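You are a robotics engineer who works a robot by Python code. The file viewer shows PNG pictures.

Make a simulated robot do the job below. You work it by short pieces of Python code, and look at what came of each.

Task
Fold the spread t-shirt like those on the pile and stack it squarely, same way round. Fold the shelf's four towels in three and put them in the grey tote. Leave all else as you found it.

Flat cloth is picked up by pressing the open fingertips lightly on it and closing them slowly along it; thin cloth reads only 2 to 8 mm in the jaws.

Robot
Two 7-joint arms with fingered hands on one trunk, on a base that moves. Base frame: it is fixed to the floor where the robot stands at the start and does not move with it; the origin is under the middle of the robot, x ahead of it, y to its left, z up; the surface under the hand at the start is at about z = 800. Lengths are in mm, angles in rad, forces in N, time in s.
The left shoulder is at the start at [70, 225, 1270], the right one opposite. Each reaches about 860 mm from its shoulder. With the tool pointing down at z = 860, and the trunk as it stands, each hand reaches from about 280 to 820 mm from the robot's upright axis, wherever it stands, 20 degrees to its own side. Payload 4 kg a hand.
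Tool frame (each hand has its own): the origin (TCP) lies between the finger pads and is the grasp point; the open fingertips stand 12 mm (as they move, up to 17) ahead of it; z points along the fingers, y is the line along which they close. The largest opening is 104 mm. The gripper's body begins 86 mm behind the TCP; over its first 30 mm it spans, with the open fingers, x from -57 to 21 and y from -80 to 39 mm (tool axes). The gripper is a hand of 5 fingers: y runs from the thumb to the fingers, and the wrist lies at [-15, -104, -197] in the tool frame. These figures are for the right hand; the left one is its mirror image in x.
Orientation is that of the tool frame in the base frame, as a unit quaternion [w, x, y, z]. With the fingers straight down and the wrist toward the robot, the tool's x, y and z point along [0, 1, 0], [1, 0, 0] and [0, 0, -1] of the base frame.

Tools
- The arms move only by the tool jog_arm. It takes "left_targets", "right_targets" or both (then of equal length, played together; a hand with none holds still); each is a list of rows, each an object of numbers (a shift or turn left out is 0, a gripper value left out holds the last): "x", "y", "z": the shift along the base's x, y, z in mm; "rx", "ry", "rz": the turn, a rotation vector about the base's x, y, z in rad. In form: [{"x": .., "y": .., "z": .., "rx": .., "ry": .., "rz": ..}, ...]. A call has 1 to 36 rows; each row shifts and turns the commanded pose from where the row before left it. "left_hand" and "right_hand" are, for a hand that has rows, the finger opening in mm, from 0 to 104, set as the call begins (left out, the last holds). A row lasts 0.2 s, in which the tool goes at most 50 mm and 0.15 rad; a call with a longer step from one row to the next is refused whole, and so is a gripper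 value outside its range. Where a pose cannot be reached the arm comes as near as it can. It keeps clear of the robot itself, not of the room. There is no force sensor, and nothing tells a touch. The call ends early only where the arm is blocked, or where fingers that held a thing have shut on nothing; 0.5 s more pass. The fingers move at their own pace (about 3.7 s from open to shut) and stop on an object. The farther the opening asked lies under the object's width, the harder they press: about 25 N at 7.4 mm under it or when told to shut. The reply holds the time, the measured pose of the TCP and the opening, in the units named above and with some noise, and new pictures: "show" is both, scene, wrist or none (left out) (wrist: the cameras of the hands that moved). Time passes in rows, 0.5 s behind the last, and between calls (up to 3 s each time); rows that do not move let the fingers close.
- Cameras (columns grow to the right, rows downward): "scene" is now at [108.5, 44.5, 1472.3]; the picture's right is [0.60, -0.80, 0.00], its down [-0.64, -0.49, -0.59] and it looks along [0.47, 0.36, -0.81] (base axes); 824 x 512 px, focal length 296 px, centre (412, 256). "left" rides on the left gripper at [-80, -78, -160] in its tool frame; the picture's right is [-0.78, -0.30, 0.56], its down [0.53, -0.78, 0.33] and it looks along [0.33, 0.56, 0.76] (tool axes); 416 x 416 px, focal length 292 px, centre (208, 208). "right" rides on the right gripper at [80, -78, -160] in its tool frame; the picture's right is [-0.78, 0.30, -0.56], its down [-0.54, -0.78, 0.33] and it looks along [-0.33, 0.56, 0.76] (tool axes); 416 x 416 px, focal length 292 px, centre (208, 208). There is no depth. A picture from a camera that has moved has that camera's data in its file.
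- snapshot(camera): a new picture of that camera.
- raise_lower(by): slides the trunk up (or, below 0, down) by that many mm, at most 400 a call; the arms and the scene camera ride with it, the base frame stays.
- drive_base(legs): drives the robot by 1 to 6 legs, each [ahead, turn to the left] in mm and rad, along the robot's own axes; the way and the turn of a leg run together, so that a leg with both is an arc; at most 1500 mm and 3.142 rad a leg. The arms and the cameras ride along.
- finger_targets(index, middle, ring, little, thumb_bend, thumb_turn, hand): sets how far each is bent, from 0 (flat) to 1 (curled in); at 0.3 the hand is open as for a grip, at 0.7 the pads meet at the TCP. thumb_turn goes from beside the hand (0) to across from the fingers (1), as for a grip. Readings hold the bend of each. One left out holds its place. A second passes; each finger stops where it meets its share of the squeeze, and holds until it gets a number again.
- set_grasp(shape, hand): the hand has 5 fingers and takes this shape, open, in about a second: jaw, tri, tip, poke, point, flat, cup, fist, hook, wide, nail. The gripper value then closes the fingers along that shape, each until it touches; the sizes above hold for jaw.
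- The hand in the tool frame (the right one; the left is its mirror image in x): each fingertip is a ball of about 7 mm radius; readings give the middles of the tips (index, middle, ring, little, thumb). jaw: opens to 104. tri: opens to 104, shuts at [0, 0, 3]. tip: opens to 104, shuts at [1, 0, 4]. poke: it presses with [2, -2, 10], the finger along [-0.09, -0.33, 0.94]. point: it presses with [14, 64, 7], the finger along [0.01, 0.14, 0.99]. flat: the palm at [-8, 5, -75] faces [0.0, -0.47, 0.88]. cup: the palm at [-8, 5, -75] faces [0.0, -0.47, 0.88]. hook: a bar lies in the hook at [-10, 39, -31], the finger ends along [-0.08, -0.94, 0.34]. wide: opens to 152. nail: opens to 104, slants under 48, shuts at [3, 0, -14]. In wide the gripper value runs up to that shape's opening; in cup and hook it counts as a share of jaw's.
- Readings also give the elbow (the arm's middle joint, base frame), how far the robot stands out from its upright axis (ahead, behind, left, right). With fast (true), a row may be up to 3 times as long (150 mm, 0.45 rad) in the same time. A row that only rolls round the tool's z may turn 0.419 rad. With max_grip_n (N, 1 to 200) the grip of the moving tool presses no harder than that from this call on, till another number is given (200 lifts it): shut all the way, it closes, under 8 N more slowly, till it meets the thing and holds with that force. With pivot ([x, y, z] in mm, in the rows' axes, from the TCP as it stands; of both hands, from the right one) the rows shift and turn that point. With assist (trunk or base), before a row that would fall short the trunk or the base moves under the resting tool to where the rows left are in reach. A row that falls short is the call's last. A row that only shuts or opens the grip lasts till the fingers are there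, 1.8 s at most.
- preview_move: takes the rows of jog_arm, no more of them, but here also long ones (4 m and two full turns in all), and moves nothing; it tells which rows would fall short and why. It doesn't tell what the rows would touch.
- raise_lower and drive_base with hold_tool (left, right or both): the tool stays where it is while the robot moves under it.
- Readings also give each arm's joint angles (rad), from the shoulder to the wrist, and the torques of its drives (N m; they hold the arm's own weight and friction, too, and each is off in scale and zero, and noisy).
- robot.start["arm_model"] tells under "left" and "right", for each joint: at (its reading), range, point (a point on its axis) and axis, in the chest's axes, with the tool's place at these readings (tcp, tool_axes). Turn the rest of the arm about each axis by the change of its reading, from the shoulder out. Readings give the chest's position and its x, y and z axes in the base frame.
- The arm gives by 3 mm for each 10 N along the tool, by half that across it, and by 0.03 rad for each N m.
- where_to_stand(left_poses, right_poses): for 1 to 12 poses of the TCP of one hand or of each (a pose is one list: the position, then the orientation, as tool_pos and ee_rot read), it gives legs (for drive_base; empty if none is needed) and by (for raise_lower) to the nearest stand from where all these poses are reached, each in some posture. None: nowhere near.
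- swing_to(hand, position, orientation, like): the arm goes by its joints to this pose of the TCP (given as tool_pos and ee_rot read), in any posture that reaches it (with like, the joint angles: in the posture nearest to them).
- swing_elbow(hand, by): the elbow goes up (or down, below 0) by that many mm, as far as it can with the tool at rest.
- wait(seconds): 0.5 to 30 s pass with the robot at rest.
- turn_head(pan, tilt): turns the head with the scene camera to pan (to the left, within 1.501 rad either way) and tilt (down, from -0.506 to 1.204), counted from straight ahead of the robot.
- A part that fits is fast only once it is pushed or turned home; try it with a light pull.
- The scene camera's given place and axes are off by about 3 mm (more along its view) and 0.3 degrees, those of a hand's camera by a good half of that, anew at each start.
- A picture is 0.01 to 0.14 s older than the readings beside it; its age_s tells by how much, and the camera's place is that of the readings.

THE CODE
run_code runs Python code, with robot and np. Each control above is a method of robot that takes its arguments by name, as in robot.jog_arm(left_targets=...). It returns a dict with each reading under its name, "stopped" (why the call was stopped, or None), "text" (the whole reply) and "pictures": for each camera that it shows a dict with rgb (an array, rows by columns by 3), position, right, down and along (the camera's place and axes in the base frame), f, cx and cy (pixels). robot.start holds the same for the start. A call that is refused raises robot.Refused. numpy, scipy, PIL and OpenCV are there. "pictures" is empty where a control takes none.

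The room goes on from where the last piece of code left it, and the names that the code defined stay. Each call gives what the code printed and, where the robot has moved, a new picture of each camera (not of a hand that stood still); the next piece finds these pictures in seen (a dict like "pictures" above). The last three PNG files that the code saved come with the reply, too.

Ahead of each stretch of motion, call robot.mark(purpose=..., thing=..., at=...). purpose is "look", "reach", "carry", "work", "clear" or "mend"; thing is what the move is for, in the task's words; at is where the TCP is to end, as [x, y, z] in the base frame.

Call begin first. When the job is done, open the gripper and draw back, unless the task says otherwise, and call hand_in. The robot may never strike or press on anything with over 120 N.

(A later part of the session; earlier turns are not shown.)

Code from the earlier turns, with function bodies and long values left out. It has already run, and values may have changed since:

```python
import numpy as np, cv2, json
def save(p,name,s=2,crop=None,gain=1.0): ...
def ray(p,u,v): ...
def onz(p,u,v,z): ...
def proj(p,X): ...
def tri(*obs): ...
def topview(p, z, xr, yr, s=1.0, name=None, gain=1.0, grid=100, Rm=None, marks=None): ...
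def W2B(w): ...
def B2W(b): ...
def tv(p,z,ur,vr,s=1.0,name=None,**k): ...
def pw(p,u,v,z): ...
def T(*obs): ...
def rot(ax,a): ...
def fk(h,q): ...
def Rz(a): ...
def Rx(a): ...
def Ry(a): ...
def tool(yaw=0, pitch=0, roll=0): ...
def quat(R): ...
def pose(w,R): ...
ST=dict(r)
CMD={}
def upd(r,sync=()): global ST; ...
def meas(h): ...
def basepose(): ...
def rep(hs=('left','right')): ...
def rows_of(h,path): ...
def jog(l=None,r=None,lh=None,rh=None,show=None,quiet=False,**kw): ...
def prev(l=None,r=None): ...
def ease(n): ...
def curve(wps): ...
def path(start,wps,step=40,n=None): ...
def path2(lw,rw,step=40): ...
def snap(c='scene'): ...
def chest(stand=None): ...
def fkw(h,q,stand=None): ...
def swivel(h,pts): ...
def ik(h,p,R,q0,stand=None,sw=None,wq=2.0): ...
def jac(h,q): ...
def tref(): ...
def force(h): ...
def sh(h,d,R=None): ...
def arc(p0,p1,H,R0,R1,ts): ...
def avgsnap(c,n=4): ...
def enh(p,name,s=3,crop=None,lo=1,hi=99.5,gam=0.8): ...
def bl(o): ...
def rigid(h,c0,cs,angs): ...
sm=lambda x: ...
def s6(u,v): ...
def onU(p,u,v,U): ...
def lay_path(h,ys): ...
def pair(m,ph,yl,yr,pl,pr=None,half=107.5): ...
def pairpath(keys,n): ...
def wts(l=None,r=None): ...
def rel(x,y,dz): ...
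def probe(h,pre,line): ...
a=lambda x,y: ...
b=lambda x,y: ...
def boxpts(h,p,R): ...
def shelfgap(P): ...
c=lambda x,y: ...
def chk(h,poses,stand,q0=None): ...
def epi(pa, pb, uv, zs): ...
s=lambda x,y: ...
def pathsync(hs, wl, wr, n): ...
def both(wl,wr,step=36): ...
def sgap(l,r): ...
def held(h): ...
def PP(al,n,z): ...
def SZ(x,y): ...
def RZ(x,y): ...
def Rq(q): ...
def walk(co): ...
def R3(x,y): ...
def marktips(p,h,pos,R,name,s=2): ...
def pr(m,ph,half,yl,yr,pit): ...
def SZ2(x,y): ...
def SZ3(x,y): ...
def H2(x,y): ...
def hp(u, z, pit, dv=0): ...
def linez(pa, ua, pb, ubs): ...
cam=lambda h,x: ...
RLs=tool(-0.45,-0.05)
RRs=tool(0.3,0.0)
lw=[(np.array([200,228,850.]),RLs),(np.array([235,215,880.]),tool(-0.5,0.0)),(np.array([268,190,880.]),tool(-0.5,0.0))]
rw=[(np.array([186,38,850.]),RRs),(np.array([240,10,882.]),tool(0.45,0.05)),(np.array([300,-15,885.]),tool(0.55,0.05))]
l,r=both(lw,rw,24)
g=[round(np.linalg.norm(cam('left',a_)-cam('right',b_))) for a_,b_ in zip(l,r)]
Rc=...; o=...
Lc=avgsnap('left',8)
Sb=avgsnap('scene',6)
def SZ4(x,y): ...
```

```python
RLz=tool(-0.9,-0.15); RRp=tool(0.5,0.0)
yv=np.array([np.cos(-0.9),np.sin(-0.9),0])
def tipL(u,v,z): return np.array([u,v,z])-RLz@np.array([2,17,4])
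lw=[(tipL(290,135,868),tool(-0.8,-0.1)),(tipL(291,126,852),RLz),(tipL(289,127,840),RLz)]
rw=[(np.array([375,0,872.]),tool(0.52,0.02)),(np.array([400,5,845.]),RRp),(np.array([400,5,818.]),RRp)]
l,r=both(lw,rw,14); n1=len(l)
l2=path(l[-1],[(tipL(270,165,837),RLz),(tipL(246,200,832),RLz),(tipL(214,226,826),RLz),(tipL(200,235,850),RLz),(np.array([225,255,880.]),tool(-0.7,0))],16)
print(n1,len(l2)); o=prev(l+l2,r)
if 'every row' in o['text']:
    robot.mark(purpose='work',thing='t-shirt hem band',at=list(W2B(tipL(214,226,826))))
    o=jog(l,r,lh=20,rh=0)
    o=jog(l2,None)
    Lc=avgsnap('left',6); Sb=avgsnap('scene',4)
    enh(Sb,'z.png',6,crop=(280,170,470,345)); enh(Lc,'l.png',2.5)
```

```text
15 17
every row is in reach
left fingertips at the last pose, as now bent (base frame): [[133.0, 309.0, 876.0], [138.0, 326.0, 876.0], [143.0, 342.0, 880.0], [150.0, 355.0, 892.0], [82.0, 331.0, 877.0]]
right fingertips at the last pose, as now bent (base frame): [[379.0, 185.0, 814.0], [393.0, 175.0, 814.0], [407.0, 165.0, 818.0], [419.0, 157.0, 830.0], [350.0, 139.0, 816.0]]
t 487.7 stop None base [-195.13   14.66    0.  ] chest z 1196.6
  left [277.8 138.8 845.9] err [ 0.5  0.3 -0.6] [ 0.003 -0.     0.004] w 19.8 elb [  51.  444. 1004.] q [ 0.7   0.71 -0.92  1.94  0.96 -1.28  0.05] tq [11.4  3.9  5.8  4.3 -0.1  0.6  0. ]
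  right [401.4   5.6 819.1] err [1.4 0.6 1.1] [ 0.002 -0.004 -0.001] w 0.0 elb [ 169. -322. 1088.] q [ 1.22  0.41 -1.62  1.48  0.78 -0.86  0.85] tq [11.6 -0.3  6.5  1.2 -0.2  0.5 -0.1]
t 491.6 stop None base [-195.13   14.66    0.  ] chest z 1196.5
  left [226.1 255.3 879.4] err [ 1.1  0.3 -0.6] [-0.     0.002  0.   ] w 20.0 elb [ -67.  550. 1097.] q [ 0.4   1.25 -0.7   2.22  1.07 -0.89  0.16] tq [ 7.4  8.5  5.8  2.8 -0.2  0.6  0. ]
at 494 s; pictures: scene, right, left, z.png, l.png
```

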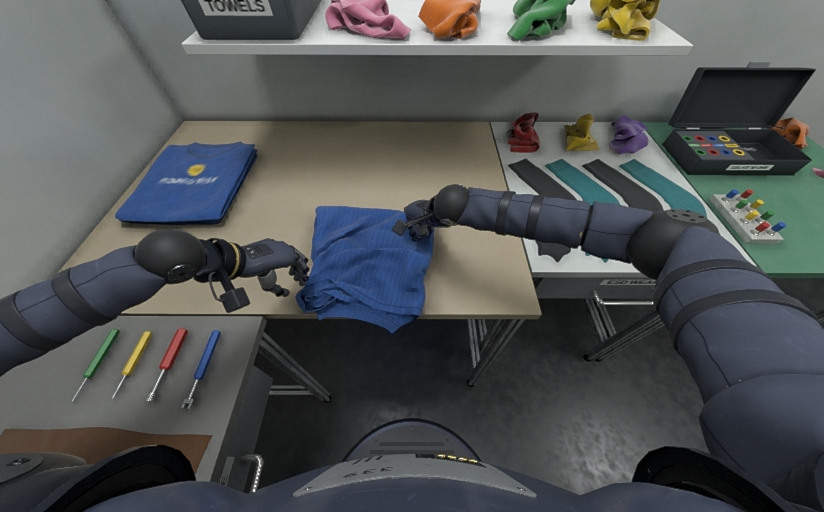

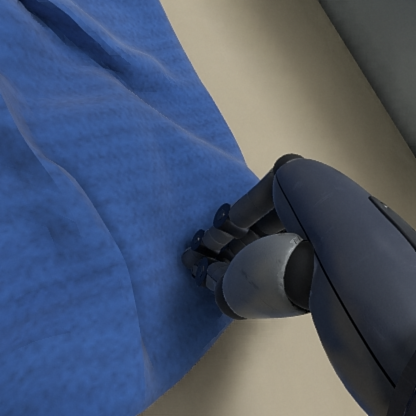

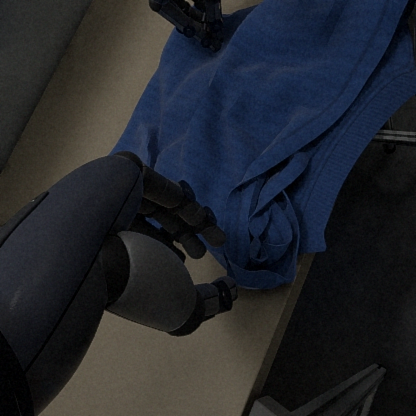

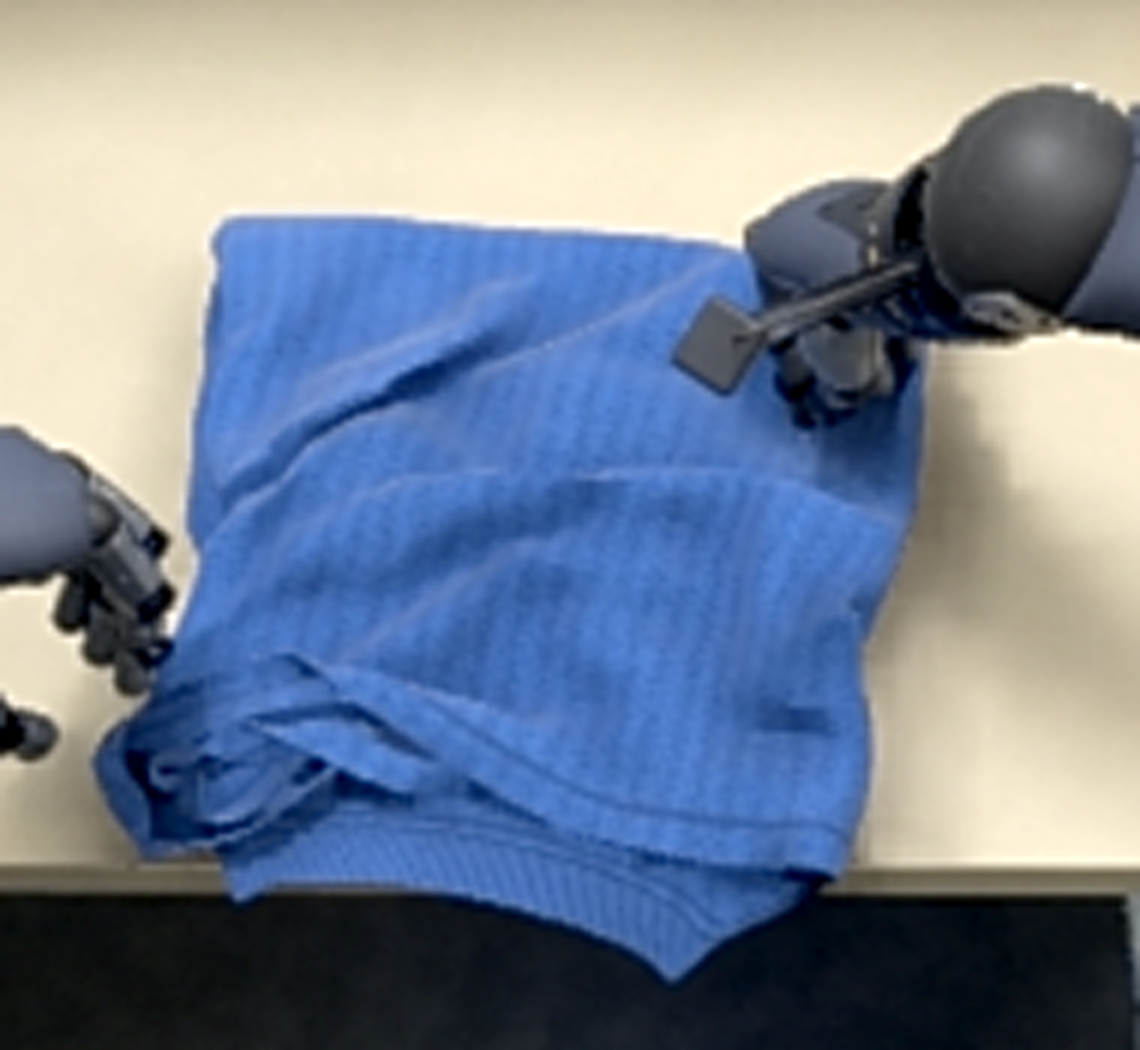

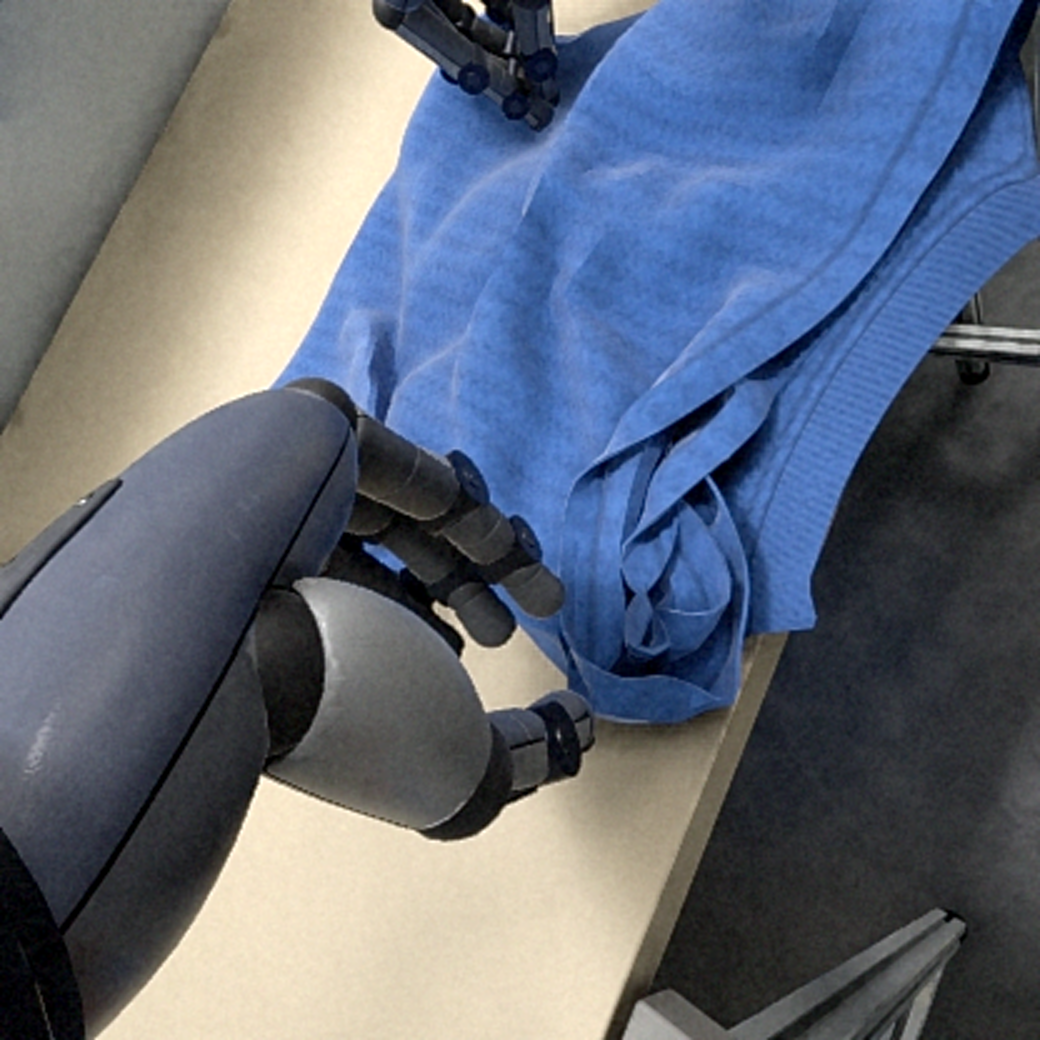

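```python
Lc=avgsnap('left',8); enh(Lc,'l.png',8,crop=(205,150,340,300)); Sb=avgsnap('scene',6); enh(Sb,'z.png',14,crop=(288,265,370,325))
print('apex',T((Sb,*SZ4(295,655)),(Lc,*RZ(590,470))))
print('inner tip',T((Sb,*SZ4(255,722)),(Lc,*RZ(624,550))))
rimS=[SZ4(290,655),SZ4(240,668),SZ4(190,682),SZ4(150,705)]
for uv in [(570,510),(563,560),(562,620)]: print(linez(Lc,RZ(*uv),Sb,rimS),[pw(Lc,*RZ(*uv),z).round() for z in (820,835)])
```

```text
apex (array([259.7, 195.3, 847.2]), [2.2, 2.2])
inner tip (array([247.3, 213.7, 823.8]), [0.2, 0.2])
(array([250., 212., 858.]), np.float64(0.0)) [array([278., 205., 820.]), array([267., 208., 835.])]
(array([249., 227., 852.]), np.float64(0.0)) [array([272., 224., 820.]), array([261., 225., 835.])]
(array([251., 244., 836.]), np.float64(0.0)) [array([262., 244., 820.]), array([252., 244., 835.])]
at 501 s; pictures: l.png, z.png
```

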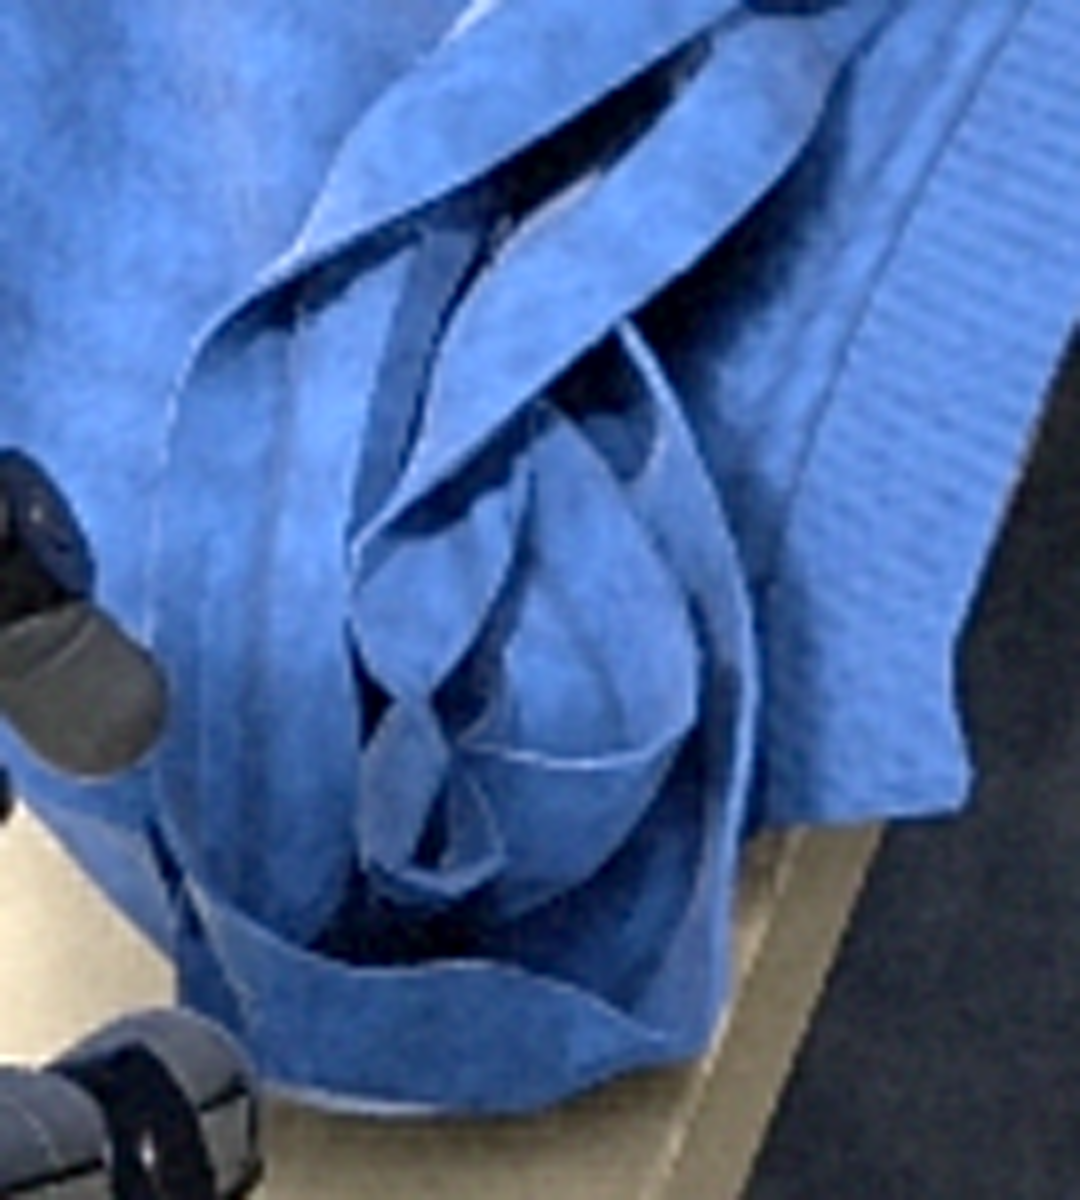

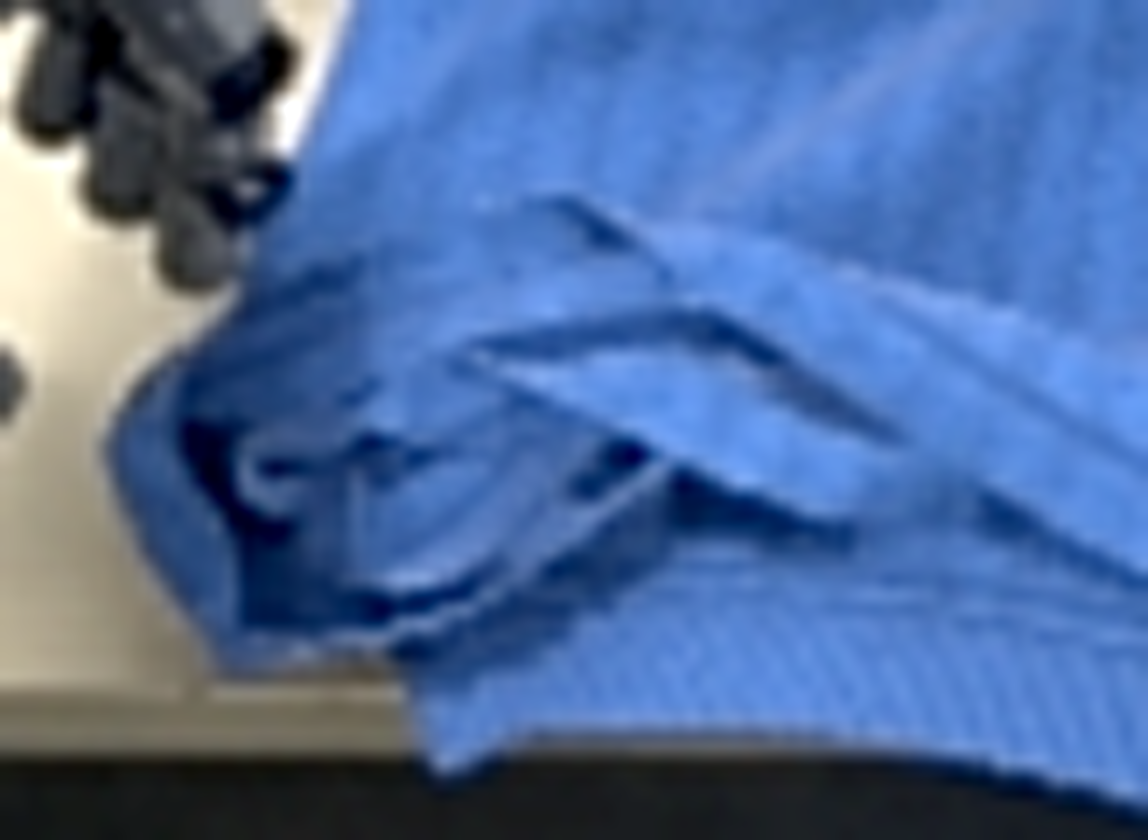

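```python
RLk=tool(-0.3,0.0)
l=path('left',[(np.array([250,226,872.]),tool(-0.4,0)),(np.array([257,218,858.]),RLk),(np.array([257,218,840.]),RLk)],22); o=prev(l,None)
if 'every row' in o['text']:
    robot.mark(purpose='reach',thing='t-shirt hem band',at=list(W2B([257,218,840])))
    o=jog(l,None,lh=24)
    Lc=avgsnap('left',5); enh(Lc,'l0.png',2)
    o=jog([l[-1]]*2,None,lh=0)
    print(held('left'),ST['left_fingertips'])
    Lc=avgsnap('left',5); enh(Lc,'l.png',2)
```

```text
every row is in reach
left fingertips at the last pose, as now bent (base frame): [[170.0, 297.0, 836.0], [168.0, 314.0, 836.0], [168.0, 331.0, 840.0], [167.0, 345.0, 852.0], [135.0, 300.0, 837.0]]
t 505.2 stop None base [-195.13   14.66    0.  ] chest z 1196.0
  left [257.4 218.8 839.7] err [ 0.4  0.8 -0.3] [-0.002  0.004 -0.003] w 23.4 elb [ -35.  503. 1017.] q [ 0.39  0.96 -0.76  2.19  0.56 -1.16  0.69] tq [ 7.6  6.8  5.4  4.  -0.6  0.7 -0. ]
t 509.0 stop None base [-195.13   14.66    0.  ] chest z 1196.0
  left [257.3 219.  839.7] err [ 0.3  1.  -0.3] [-0.002  0.004 -0.003] w 0.0 elb [ -35.  503. 1017.] q [ 0.39  0.96 -0.76  2.19  0.56 -1.16  0.69] tq [ 8.2  6.8  5.6  4.4 -0.4  0.6 -0. ]
False [[-6.3, 1.9, 4.1], [11.1, 2.3, 3.0], [28.6, -0.3, 1.2], [43.0, 1.1, -12.5], [2.0, 2.3, 0.6]]
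at 510 s; pictures: scene, left, l0.png, l.png
```

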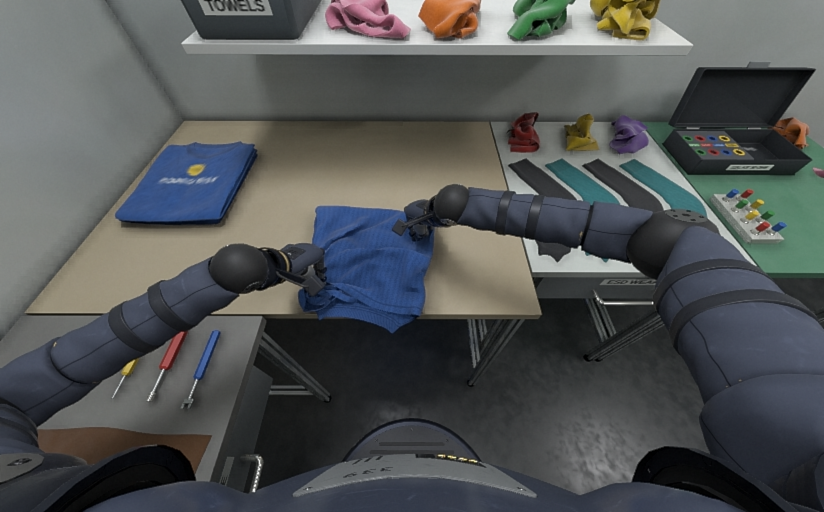

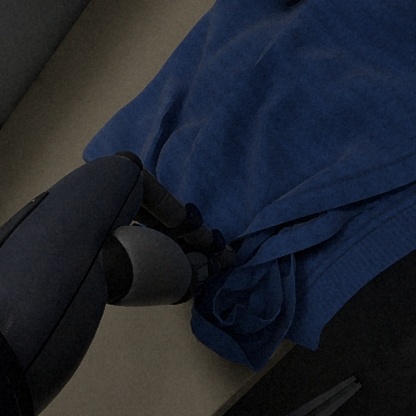

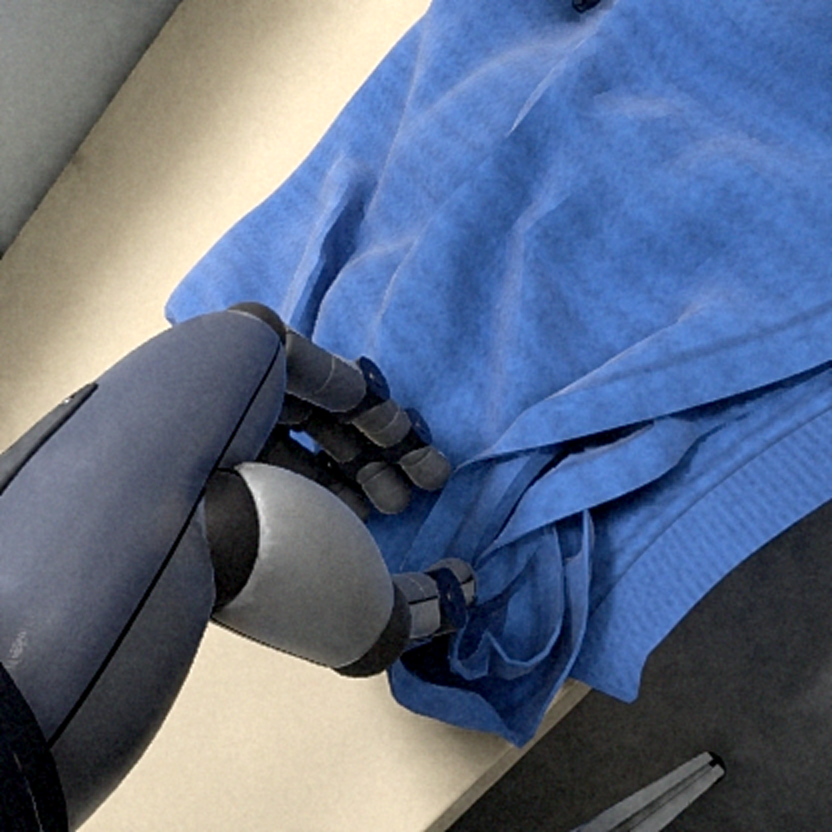

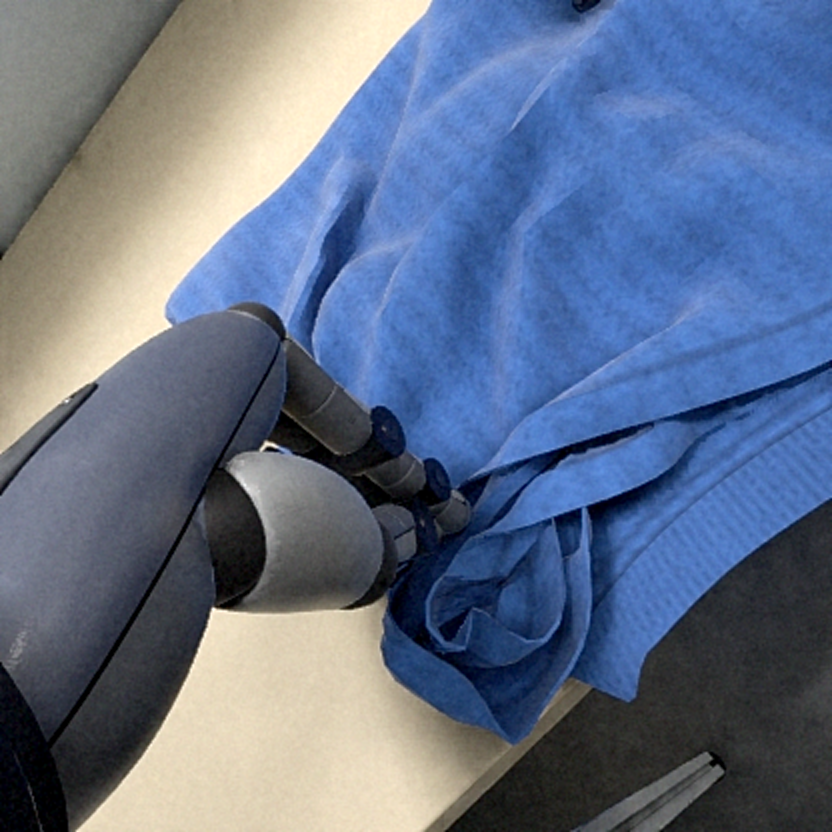

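```python
robot.mark(purpose='mend',thing='t-shirt hem band',at=list(W2B([262,220,828])))
l=path('left',[(np.array([262,220,843.]),RLk)],n=4)+path((np.array([262,220,843.]),RLk),[(np.array([262,220,828.]),RLk)],n=3)
o=jog(l,None,lh=28)
Lc0=avgsnap('left',5); enh(Lc0,'l0.png',2)
```

```text
t 513.1 stop None base [-195.13   14.66    0.  ] chest z 1196.0
  left [262.7 220.8 828.1] err [0.7 0.8 0.1] [-0.002  0.004 -0.003] w 26.2 elb [ -36.  500. 1013.] q [ 0.38  0.95 -0.77  2.15  0.55 -1.13  0.68] tq [ 7.3  6.2  4.9  3.6 -0.5  0.5  0. ]
at 514 s; pictures: scene, left, l0.png
```

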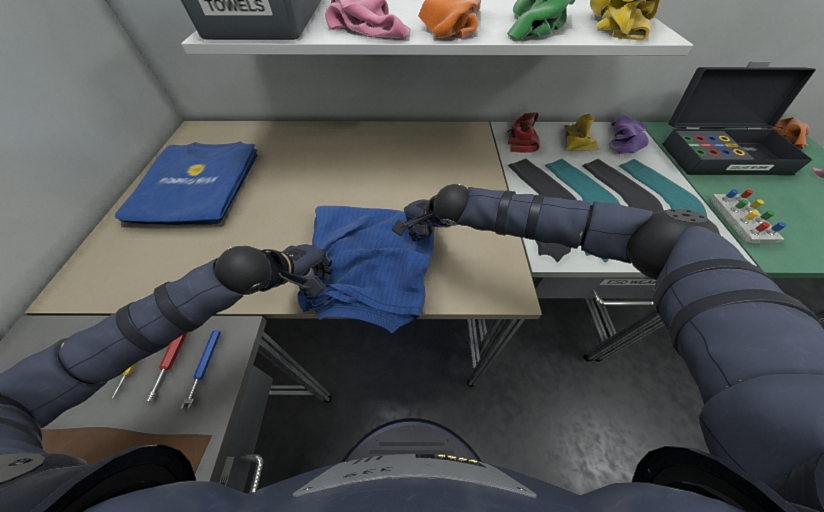

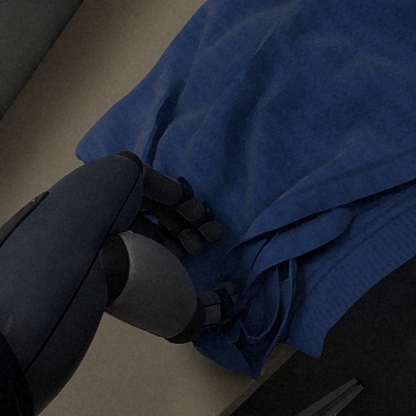

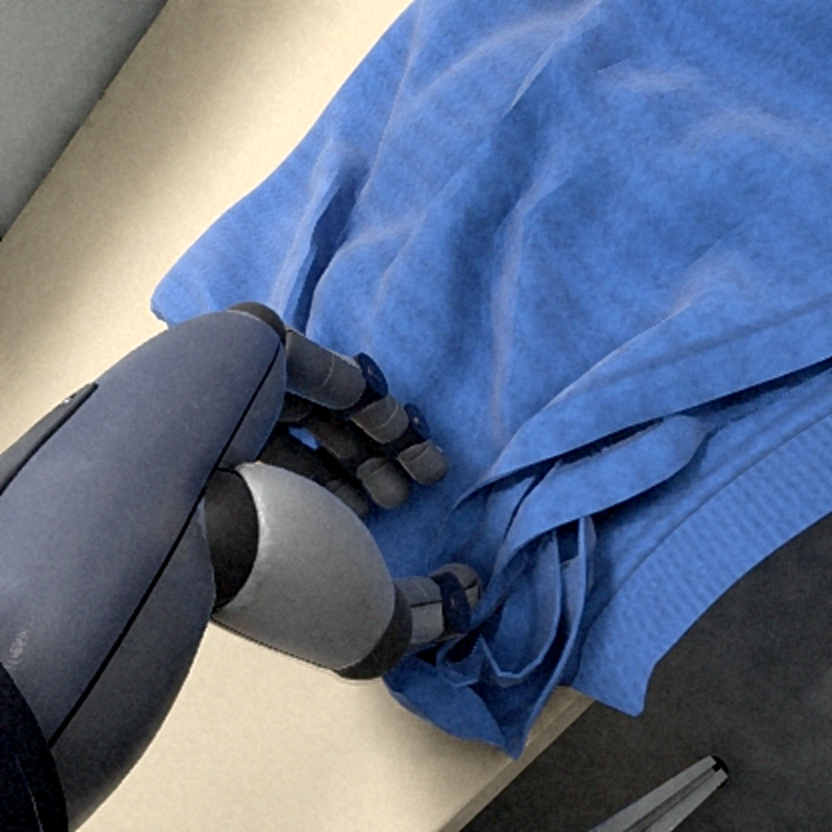

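```python
o=jog([(np.array([262,220,825.]),RLk)]*3,None,lh=0,quiet=True)
o=jog([CMD['left']],None,lh=0)
print(held('left'),ST['left_fingertips'])
if held('left'):
    robot.mark(purpose='work',thing='t-shirt hem band',at=list(W2B([212,212,830])))
    l=path('left',[(np.array([256,219,842.]),RLk),(np.array([235,215,846.]),RLk),(np.array([212,212,831.]),RLk)],14)
    o=jog(l,None)
    print(held('left'))
Lc=avgsnap('left',5); enh(Lc,'l.png',2); Sb=avgsnap('scene',4); enh(Sb,'z.png',6,crop=(280,170,470,345))
```

```text
t 518.2 stop None base [-195.13   14.66    0.  ] chest z 1196.0
  left [262.5 220.6 825.4] err [0.5 0.6 0.4] [-0.002  0.004 -0.003] w 4.8 elb [ -37.  500. 1012.] q [ 0.38  0.95 -0.77  2.15  0.55 -1.12  0.68] tq [ 7.6  6.5  4.9  3.9 -0.5  0.3 -0. ]
True [[-2.1, 10.8, 4.1], [11.0, 3.8, 0.7], [26.8, 4.2, 0.7], [43.2, 6.1, -12.1], [0.3, 1.8, -2.4]]
t 520.1 stop None base [-195.13   14.66    0.  ] chest z 1196.0
  left [212.7 212.6 830.7] err [ 0.7  0.6 -0.3] [-0.002  0.004 -0.003] w 0.5 elb [ -61.  512. 1019.] q [ 0.27  1.01 -0.77  2.31  0.45 -1.16  0.78] tq [ 6.3  7.6  4.5  4.6 -0.4  0.5  0.1]
True
at 523 s; pictures: scene, left, l.png, z.png
```

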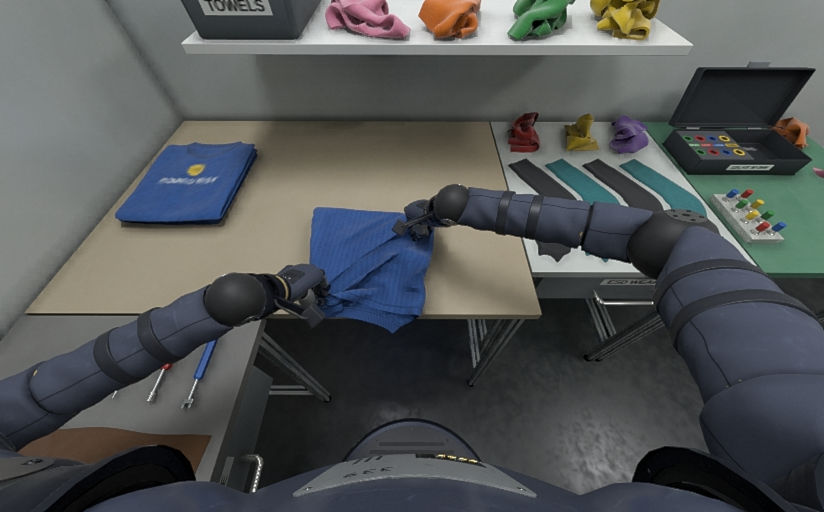

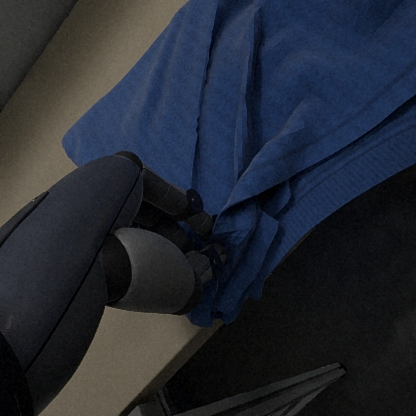

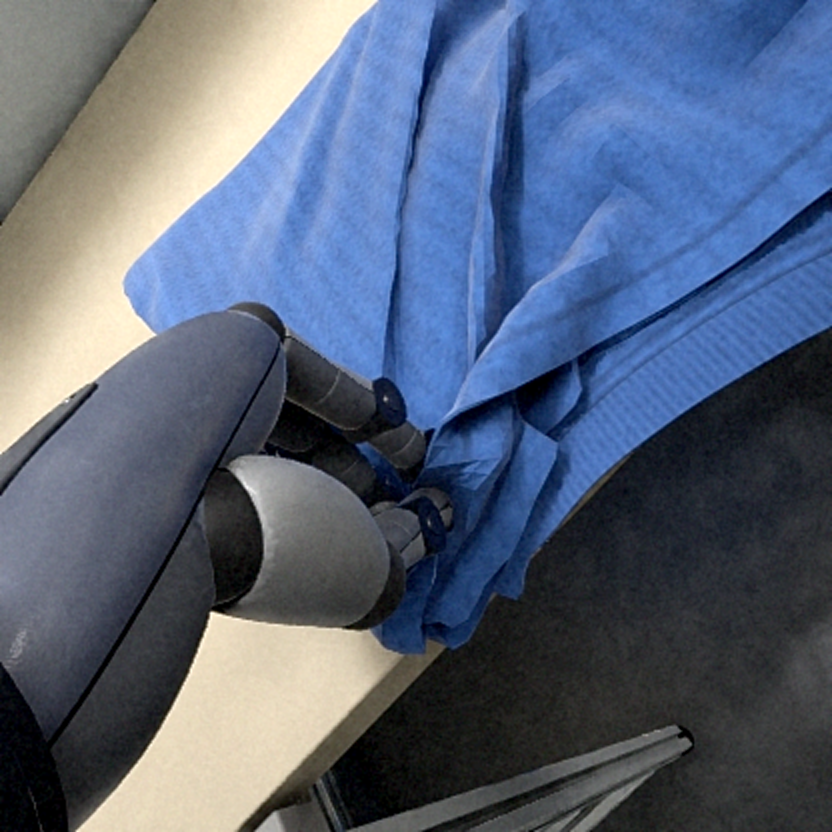

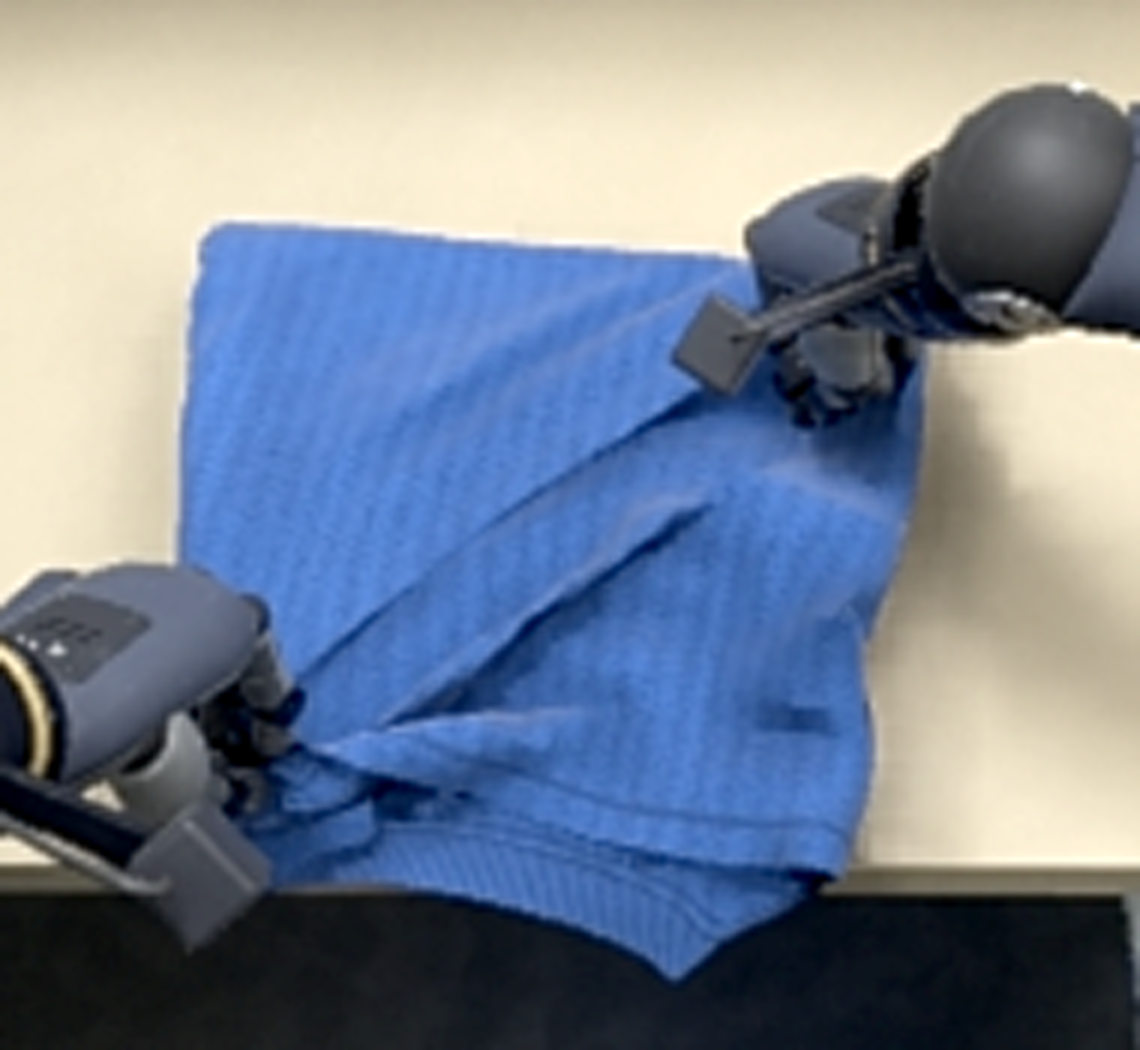

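```python
robot.mark(purpose='reach',thing='folded t-shirt',at=list(W2B([320,205,822])))
l1=path('left',[(np.array([222,214,829.]),RLk)],n=2); o=jog(l1,None,quiet=True)
l=path('left',[(np.array([222,214,831.]),RLk),(np.array([223,214,842.]),RLk)],n=4); l=l+path(l[-1],[(np.array([228,214,862.]),RLk),(np.array([250,212,872.]),tool(-0.4,0))],n=3)
r=path('right',[(np.array([400,5,850.]),RRp),(np.array([370,10,862.]),RRp),(np.array([330,18,862.]),RRp)],n=7)
o=jog(l,r,lh=24,quiet=True)
RLp=tool(-0.55,0)
lw=[(np.array([300,207,868.]),RLp),(np.array([320,205,850.]),RLp),(np.array([320,205,822.]),RLp)]
rw=[(np.array([295,23,858.]),RRp),(np.array([282,25,845.]),RRp),(np.array([282,25,819.]),RRp)]
l,r=both(lw,rw,17); print(len(l)); o=prev(l,r)
if 'every row' in o['text']:
    o=jog(l,r,lh=0)
    Lc=avgsnap('left',5); enh(Lc,'l.png',2); Sb=avgsnap('scene',4); enh(Sb,'z.png',6,crop=(280,170,470,345))
```

```text
9
every row is in reach
left fingertips at the last pose, as now bent (base frame): [[233.0, 305.0, 818.0], [236.0, 322.0, 818.0], [239.0, 339.0, 822.0], [243.0, 353.0, 834.0], [196.0, 317.0, 819.0]]
right fingertips at the last pose, as now bent (base frame): [[246.0, 140.0, 815.0], [261.0, 128.0, 815.0], [275.0, 119.0, 819.0], [288.0, 110.0, 831.0], [248.0, 129.0, 818.0]]
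t 528.0 stop None base [-195.13   14.66    0.  ] chest z 1195.6
  left [320.5 206.1 822.5] err [0.5 1.1 0.5] [ 0.003 -0.001  0.002] w 0.0 elb [   7.  479. 1008.] q [ 0.55  0.85 -0.83  1.9   0.8  -1.02  0.27] tq [ 9.1  6.5  5.1  3.9 -0.1  0.3  0.1]
  right [282.6  25.6 820. ] err [0.6 0.6 1. ] [ 0.002 -0.004 -0.001] w 0.0 elb [ 153. -341. 1069.] q [ 1.14  0.47 -1.66  1.9   0.52 -1.11  1.17] tq [10.4  0.3  6.2  1.8 -0.4  0.2 -0. ]
at 531 s; pictures: scene, right, left, l.png, z.png
```

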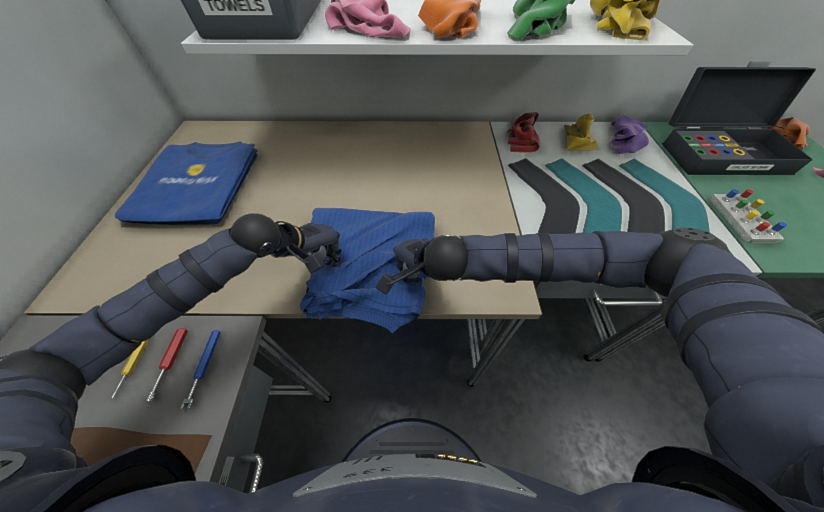

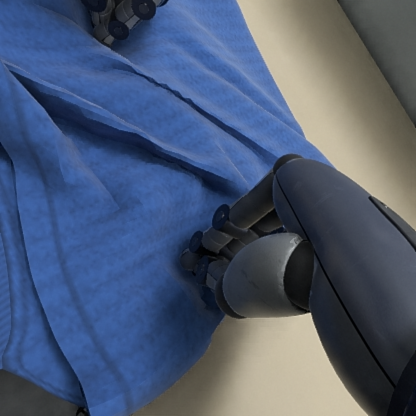

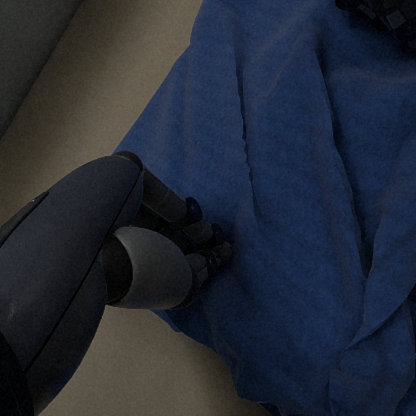

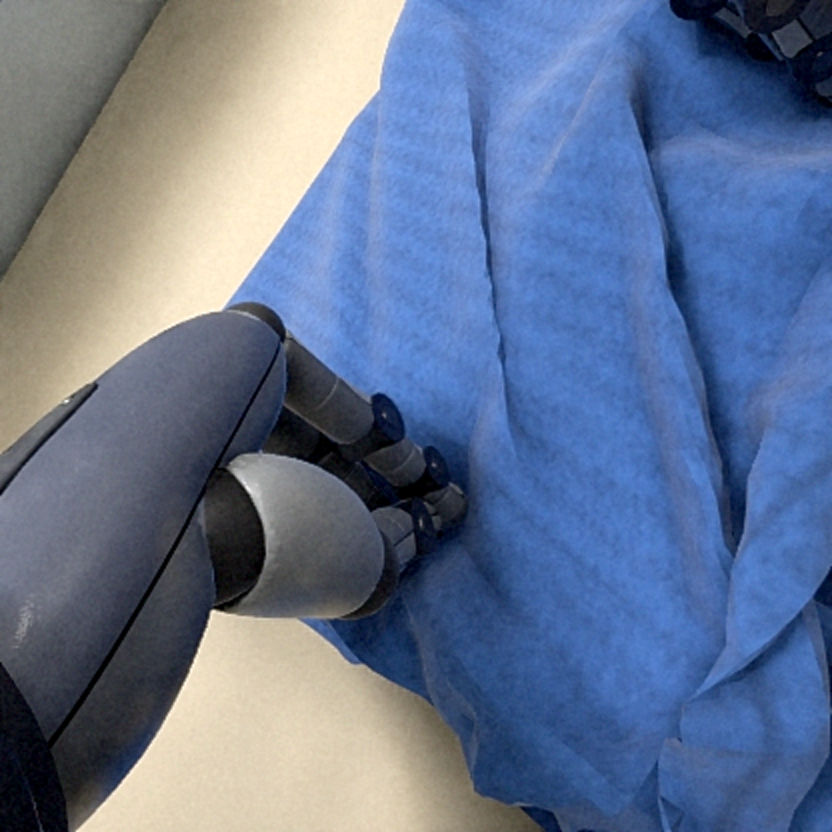

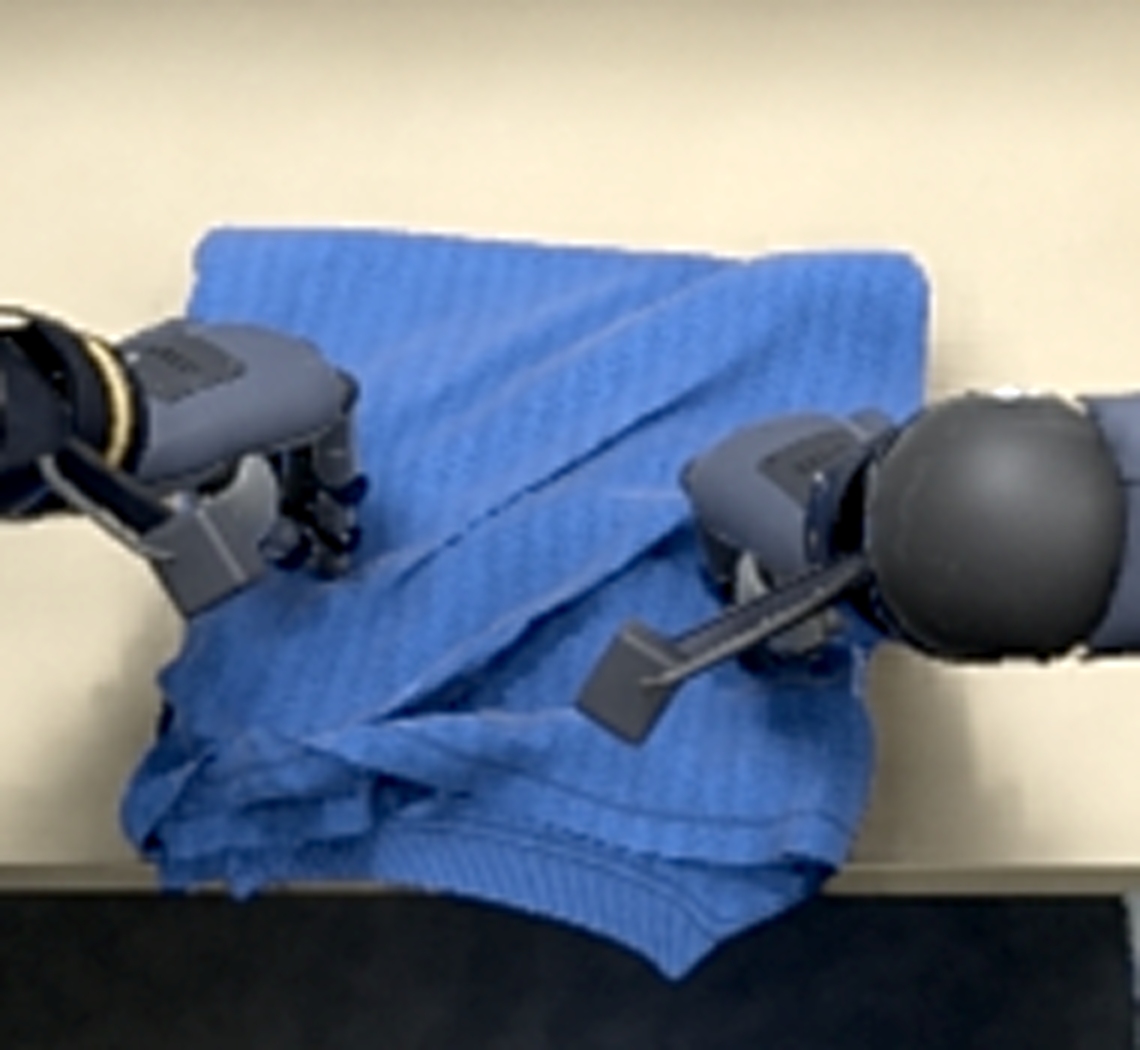

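```python
def rig(P,t,c0=np.array([201,128.]),c1=np.array([158,38.]),ang=0.14):
    d=np.array(P[:2])-c0; a_=ang*t; q=c0+(c1-c0)*t+np.array([[np.cos(a_),-np.sin(a_)],[np.sin(a_),np.cos(a_)]])@d
    return np.array([q[0],q[1],P[2]]),a_
ts=np.r_[0,np.clip(ease(9),0,1)]
l=[(rig([320,205,820.],t)[0],tool(-0.55+0.14*t,0)) for t in ts]; r=[(rig([282,25,817.5],t)[0],tool(0.5+0.14*t,0)) for t in ts]
print(l[-1][0],r[-1][0]); o=prev(l,r)
if 'every row' in o['text']:
    robot.mark(purpose='carry',thing='folded t-shirt',at=list(W2B(l[-1][0])))
    o=jog(l,r)
    Sb=avgsnap('scene',4); enh(Sb,'z.png',6,crop=(310,185,500,360)); tv(Sb,810,(100,550),(-170,250),2,'tv.png',grid=50,gain=1.5)
```

```text
[265.09088372 130.85226235 820.        ] [252.5804365  -52.68925532 817.5       ]
every row is in reach
left fingertips at the last pose, as now bent (base frame): [[198.0, 218.0, 816.0], [194.0, 238.0, 818.0], [194.0, 253.0, 820.0], [196.0, 268.0, 832.0], [197.0, 227.0, 820.0]]
right fingertips at the last pose, as now bent (base frame): [[248.0, 54.0, 814.0], [264.0, 45.0, 814.0], [278.0, 36.0, 818.0], [290.0, 30.0, 830.0], [256.0, 50.0, 818.0]]
t 536.7 stop None base [-195.13   14.66    0.  ] chest z 1194.8
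  left [266.5 132.4 820.8] err [1.4 1.5 0.8] [ 0.003 -0.001  0.003] w 0.0 elb [  4. 439. 964.] q [ 0.46  0.69 -0.87  2.1   0.44 -1.26  0.63] tq [ 8.4  2.9  3.7  4.5 -0.   0.4  0. ]
  right [254.  -51.6 819.6] err [1.4 1.1 2.1] [ 0.005 -0.004  0.002] w 0.0 elb [ 111. -421. 1093.] q [ 1.17  0.75 -1.73  2.08  0.55 -0.92  1.  ] tq [ 8.7  2.   5.2  1.7 -0.2  0.1 -0.2]
at 538 s; pictures: scene, right, left, z.png, tv.png
```

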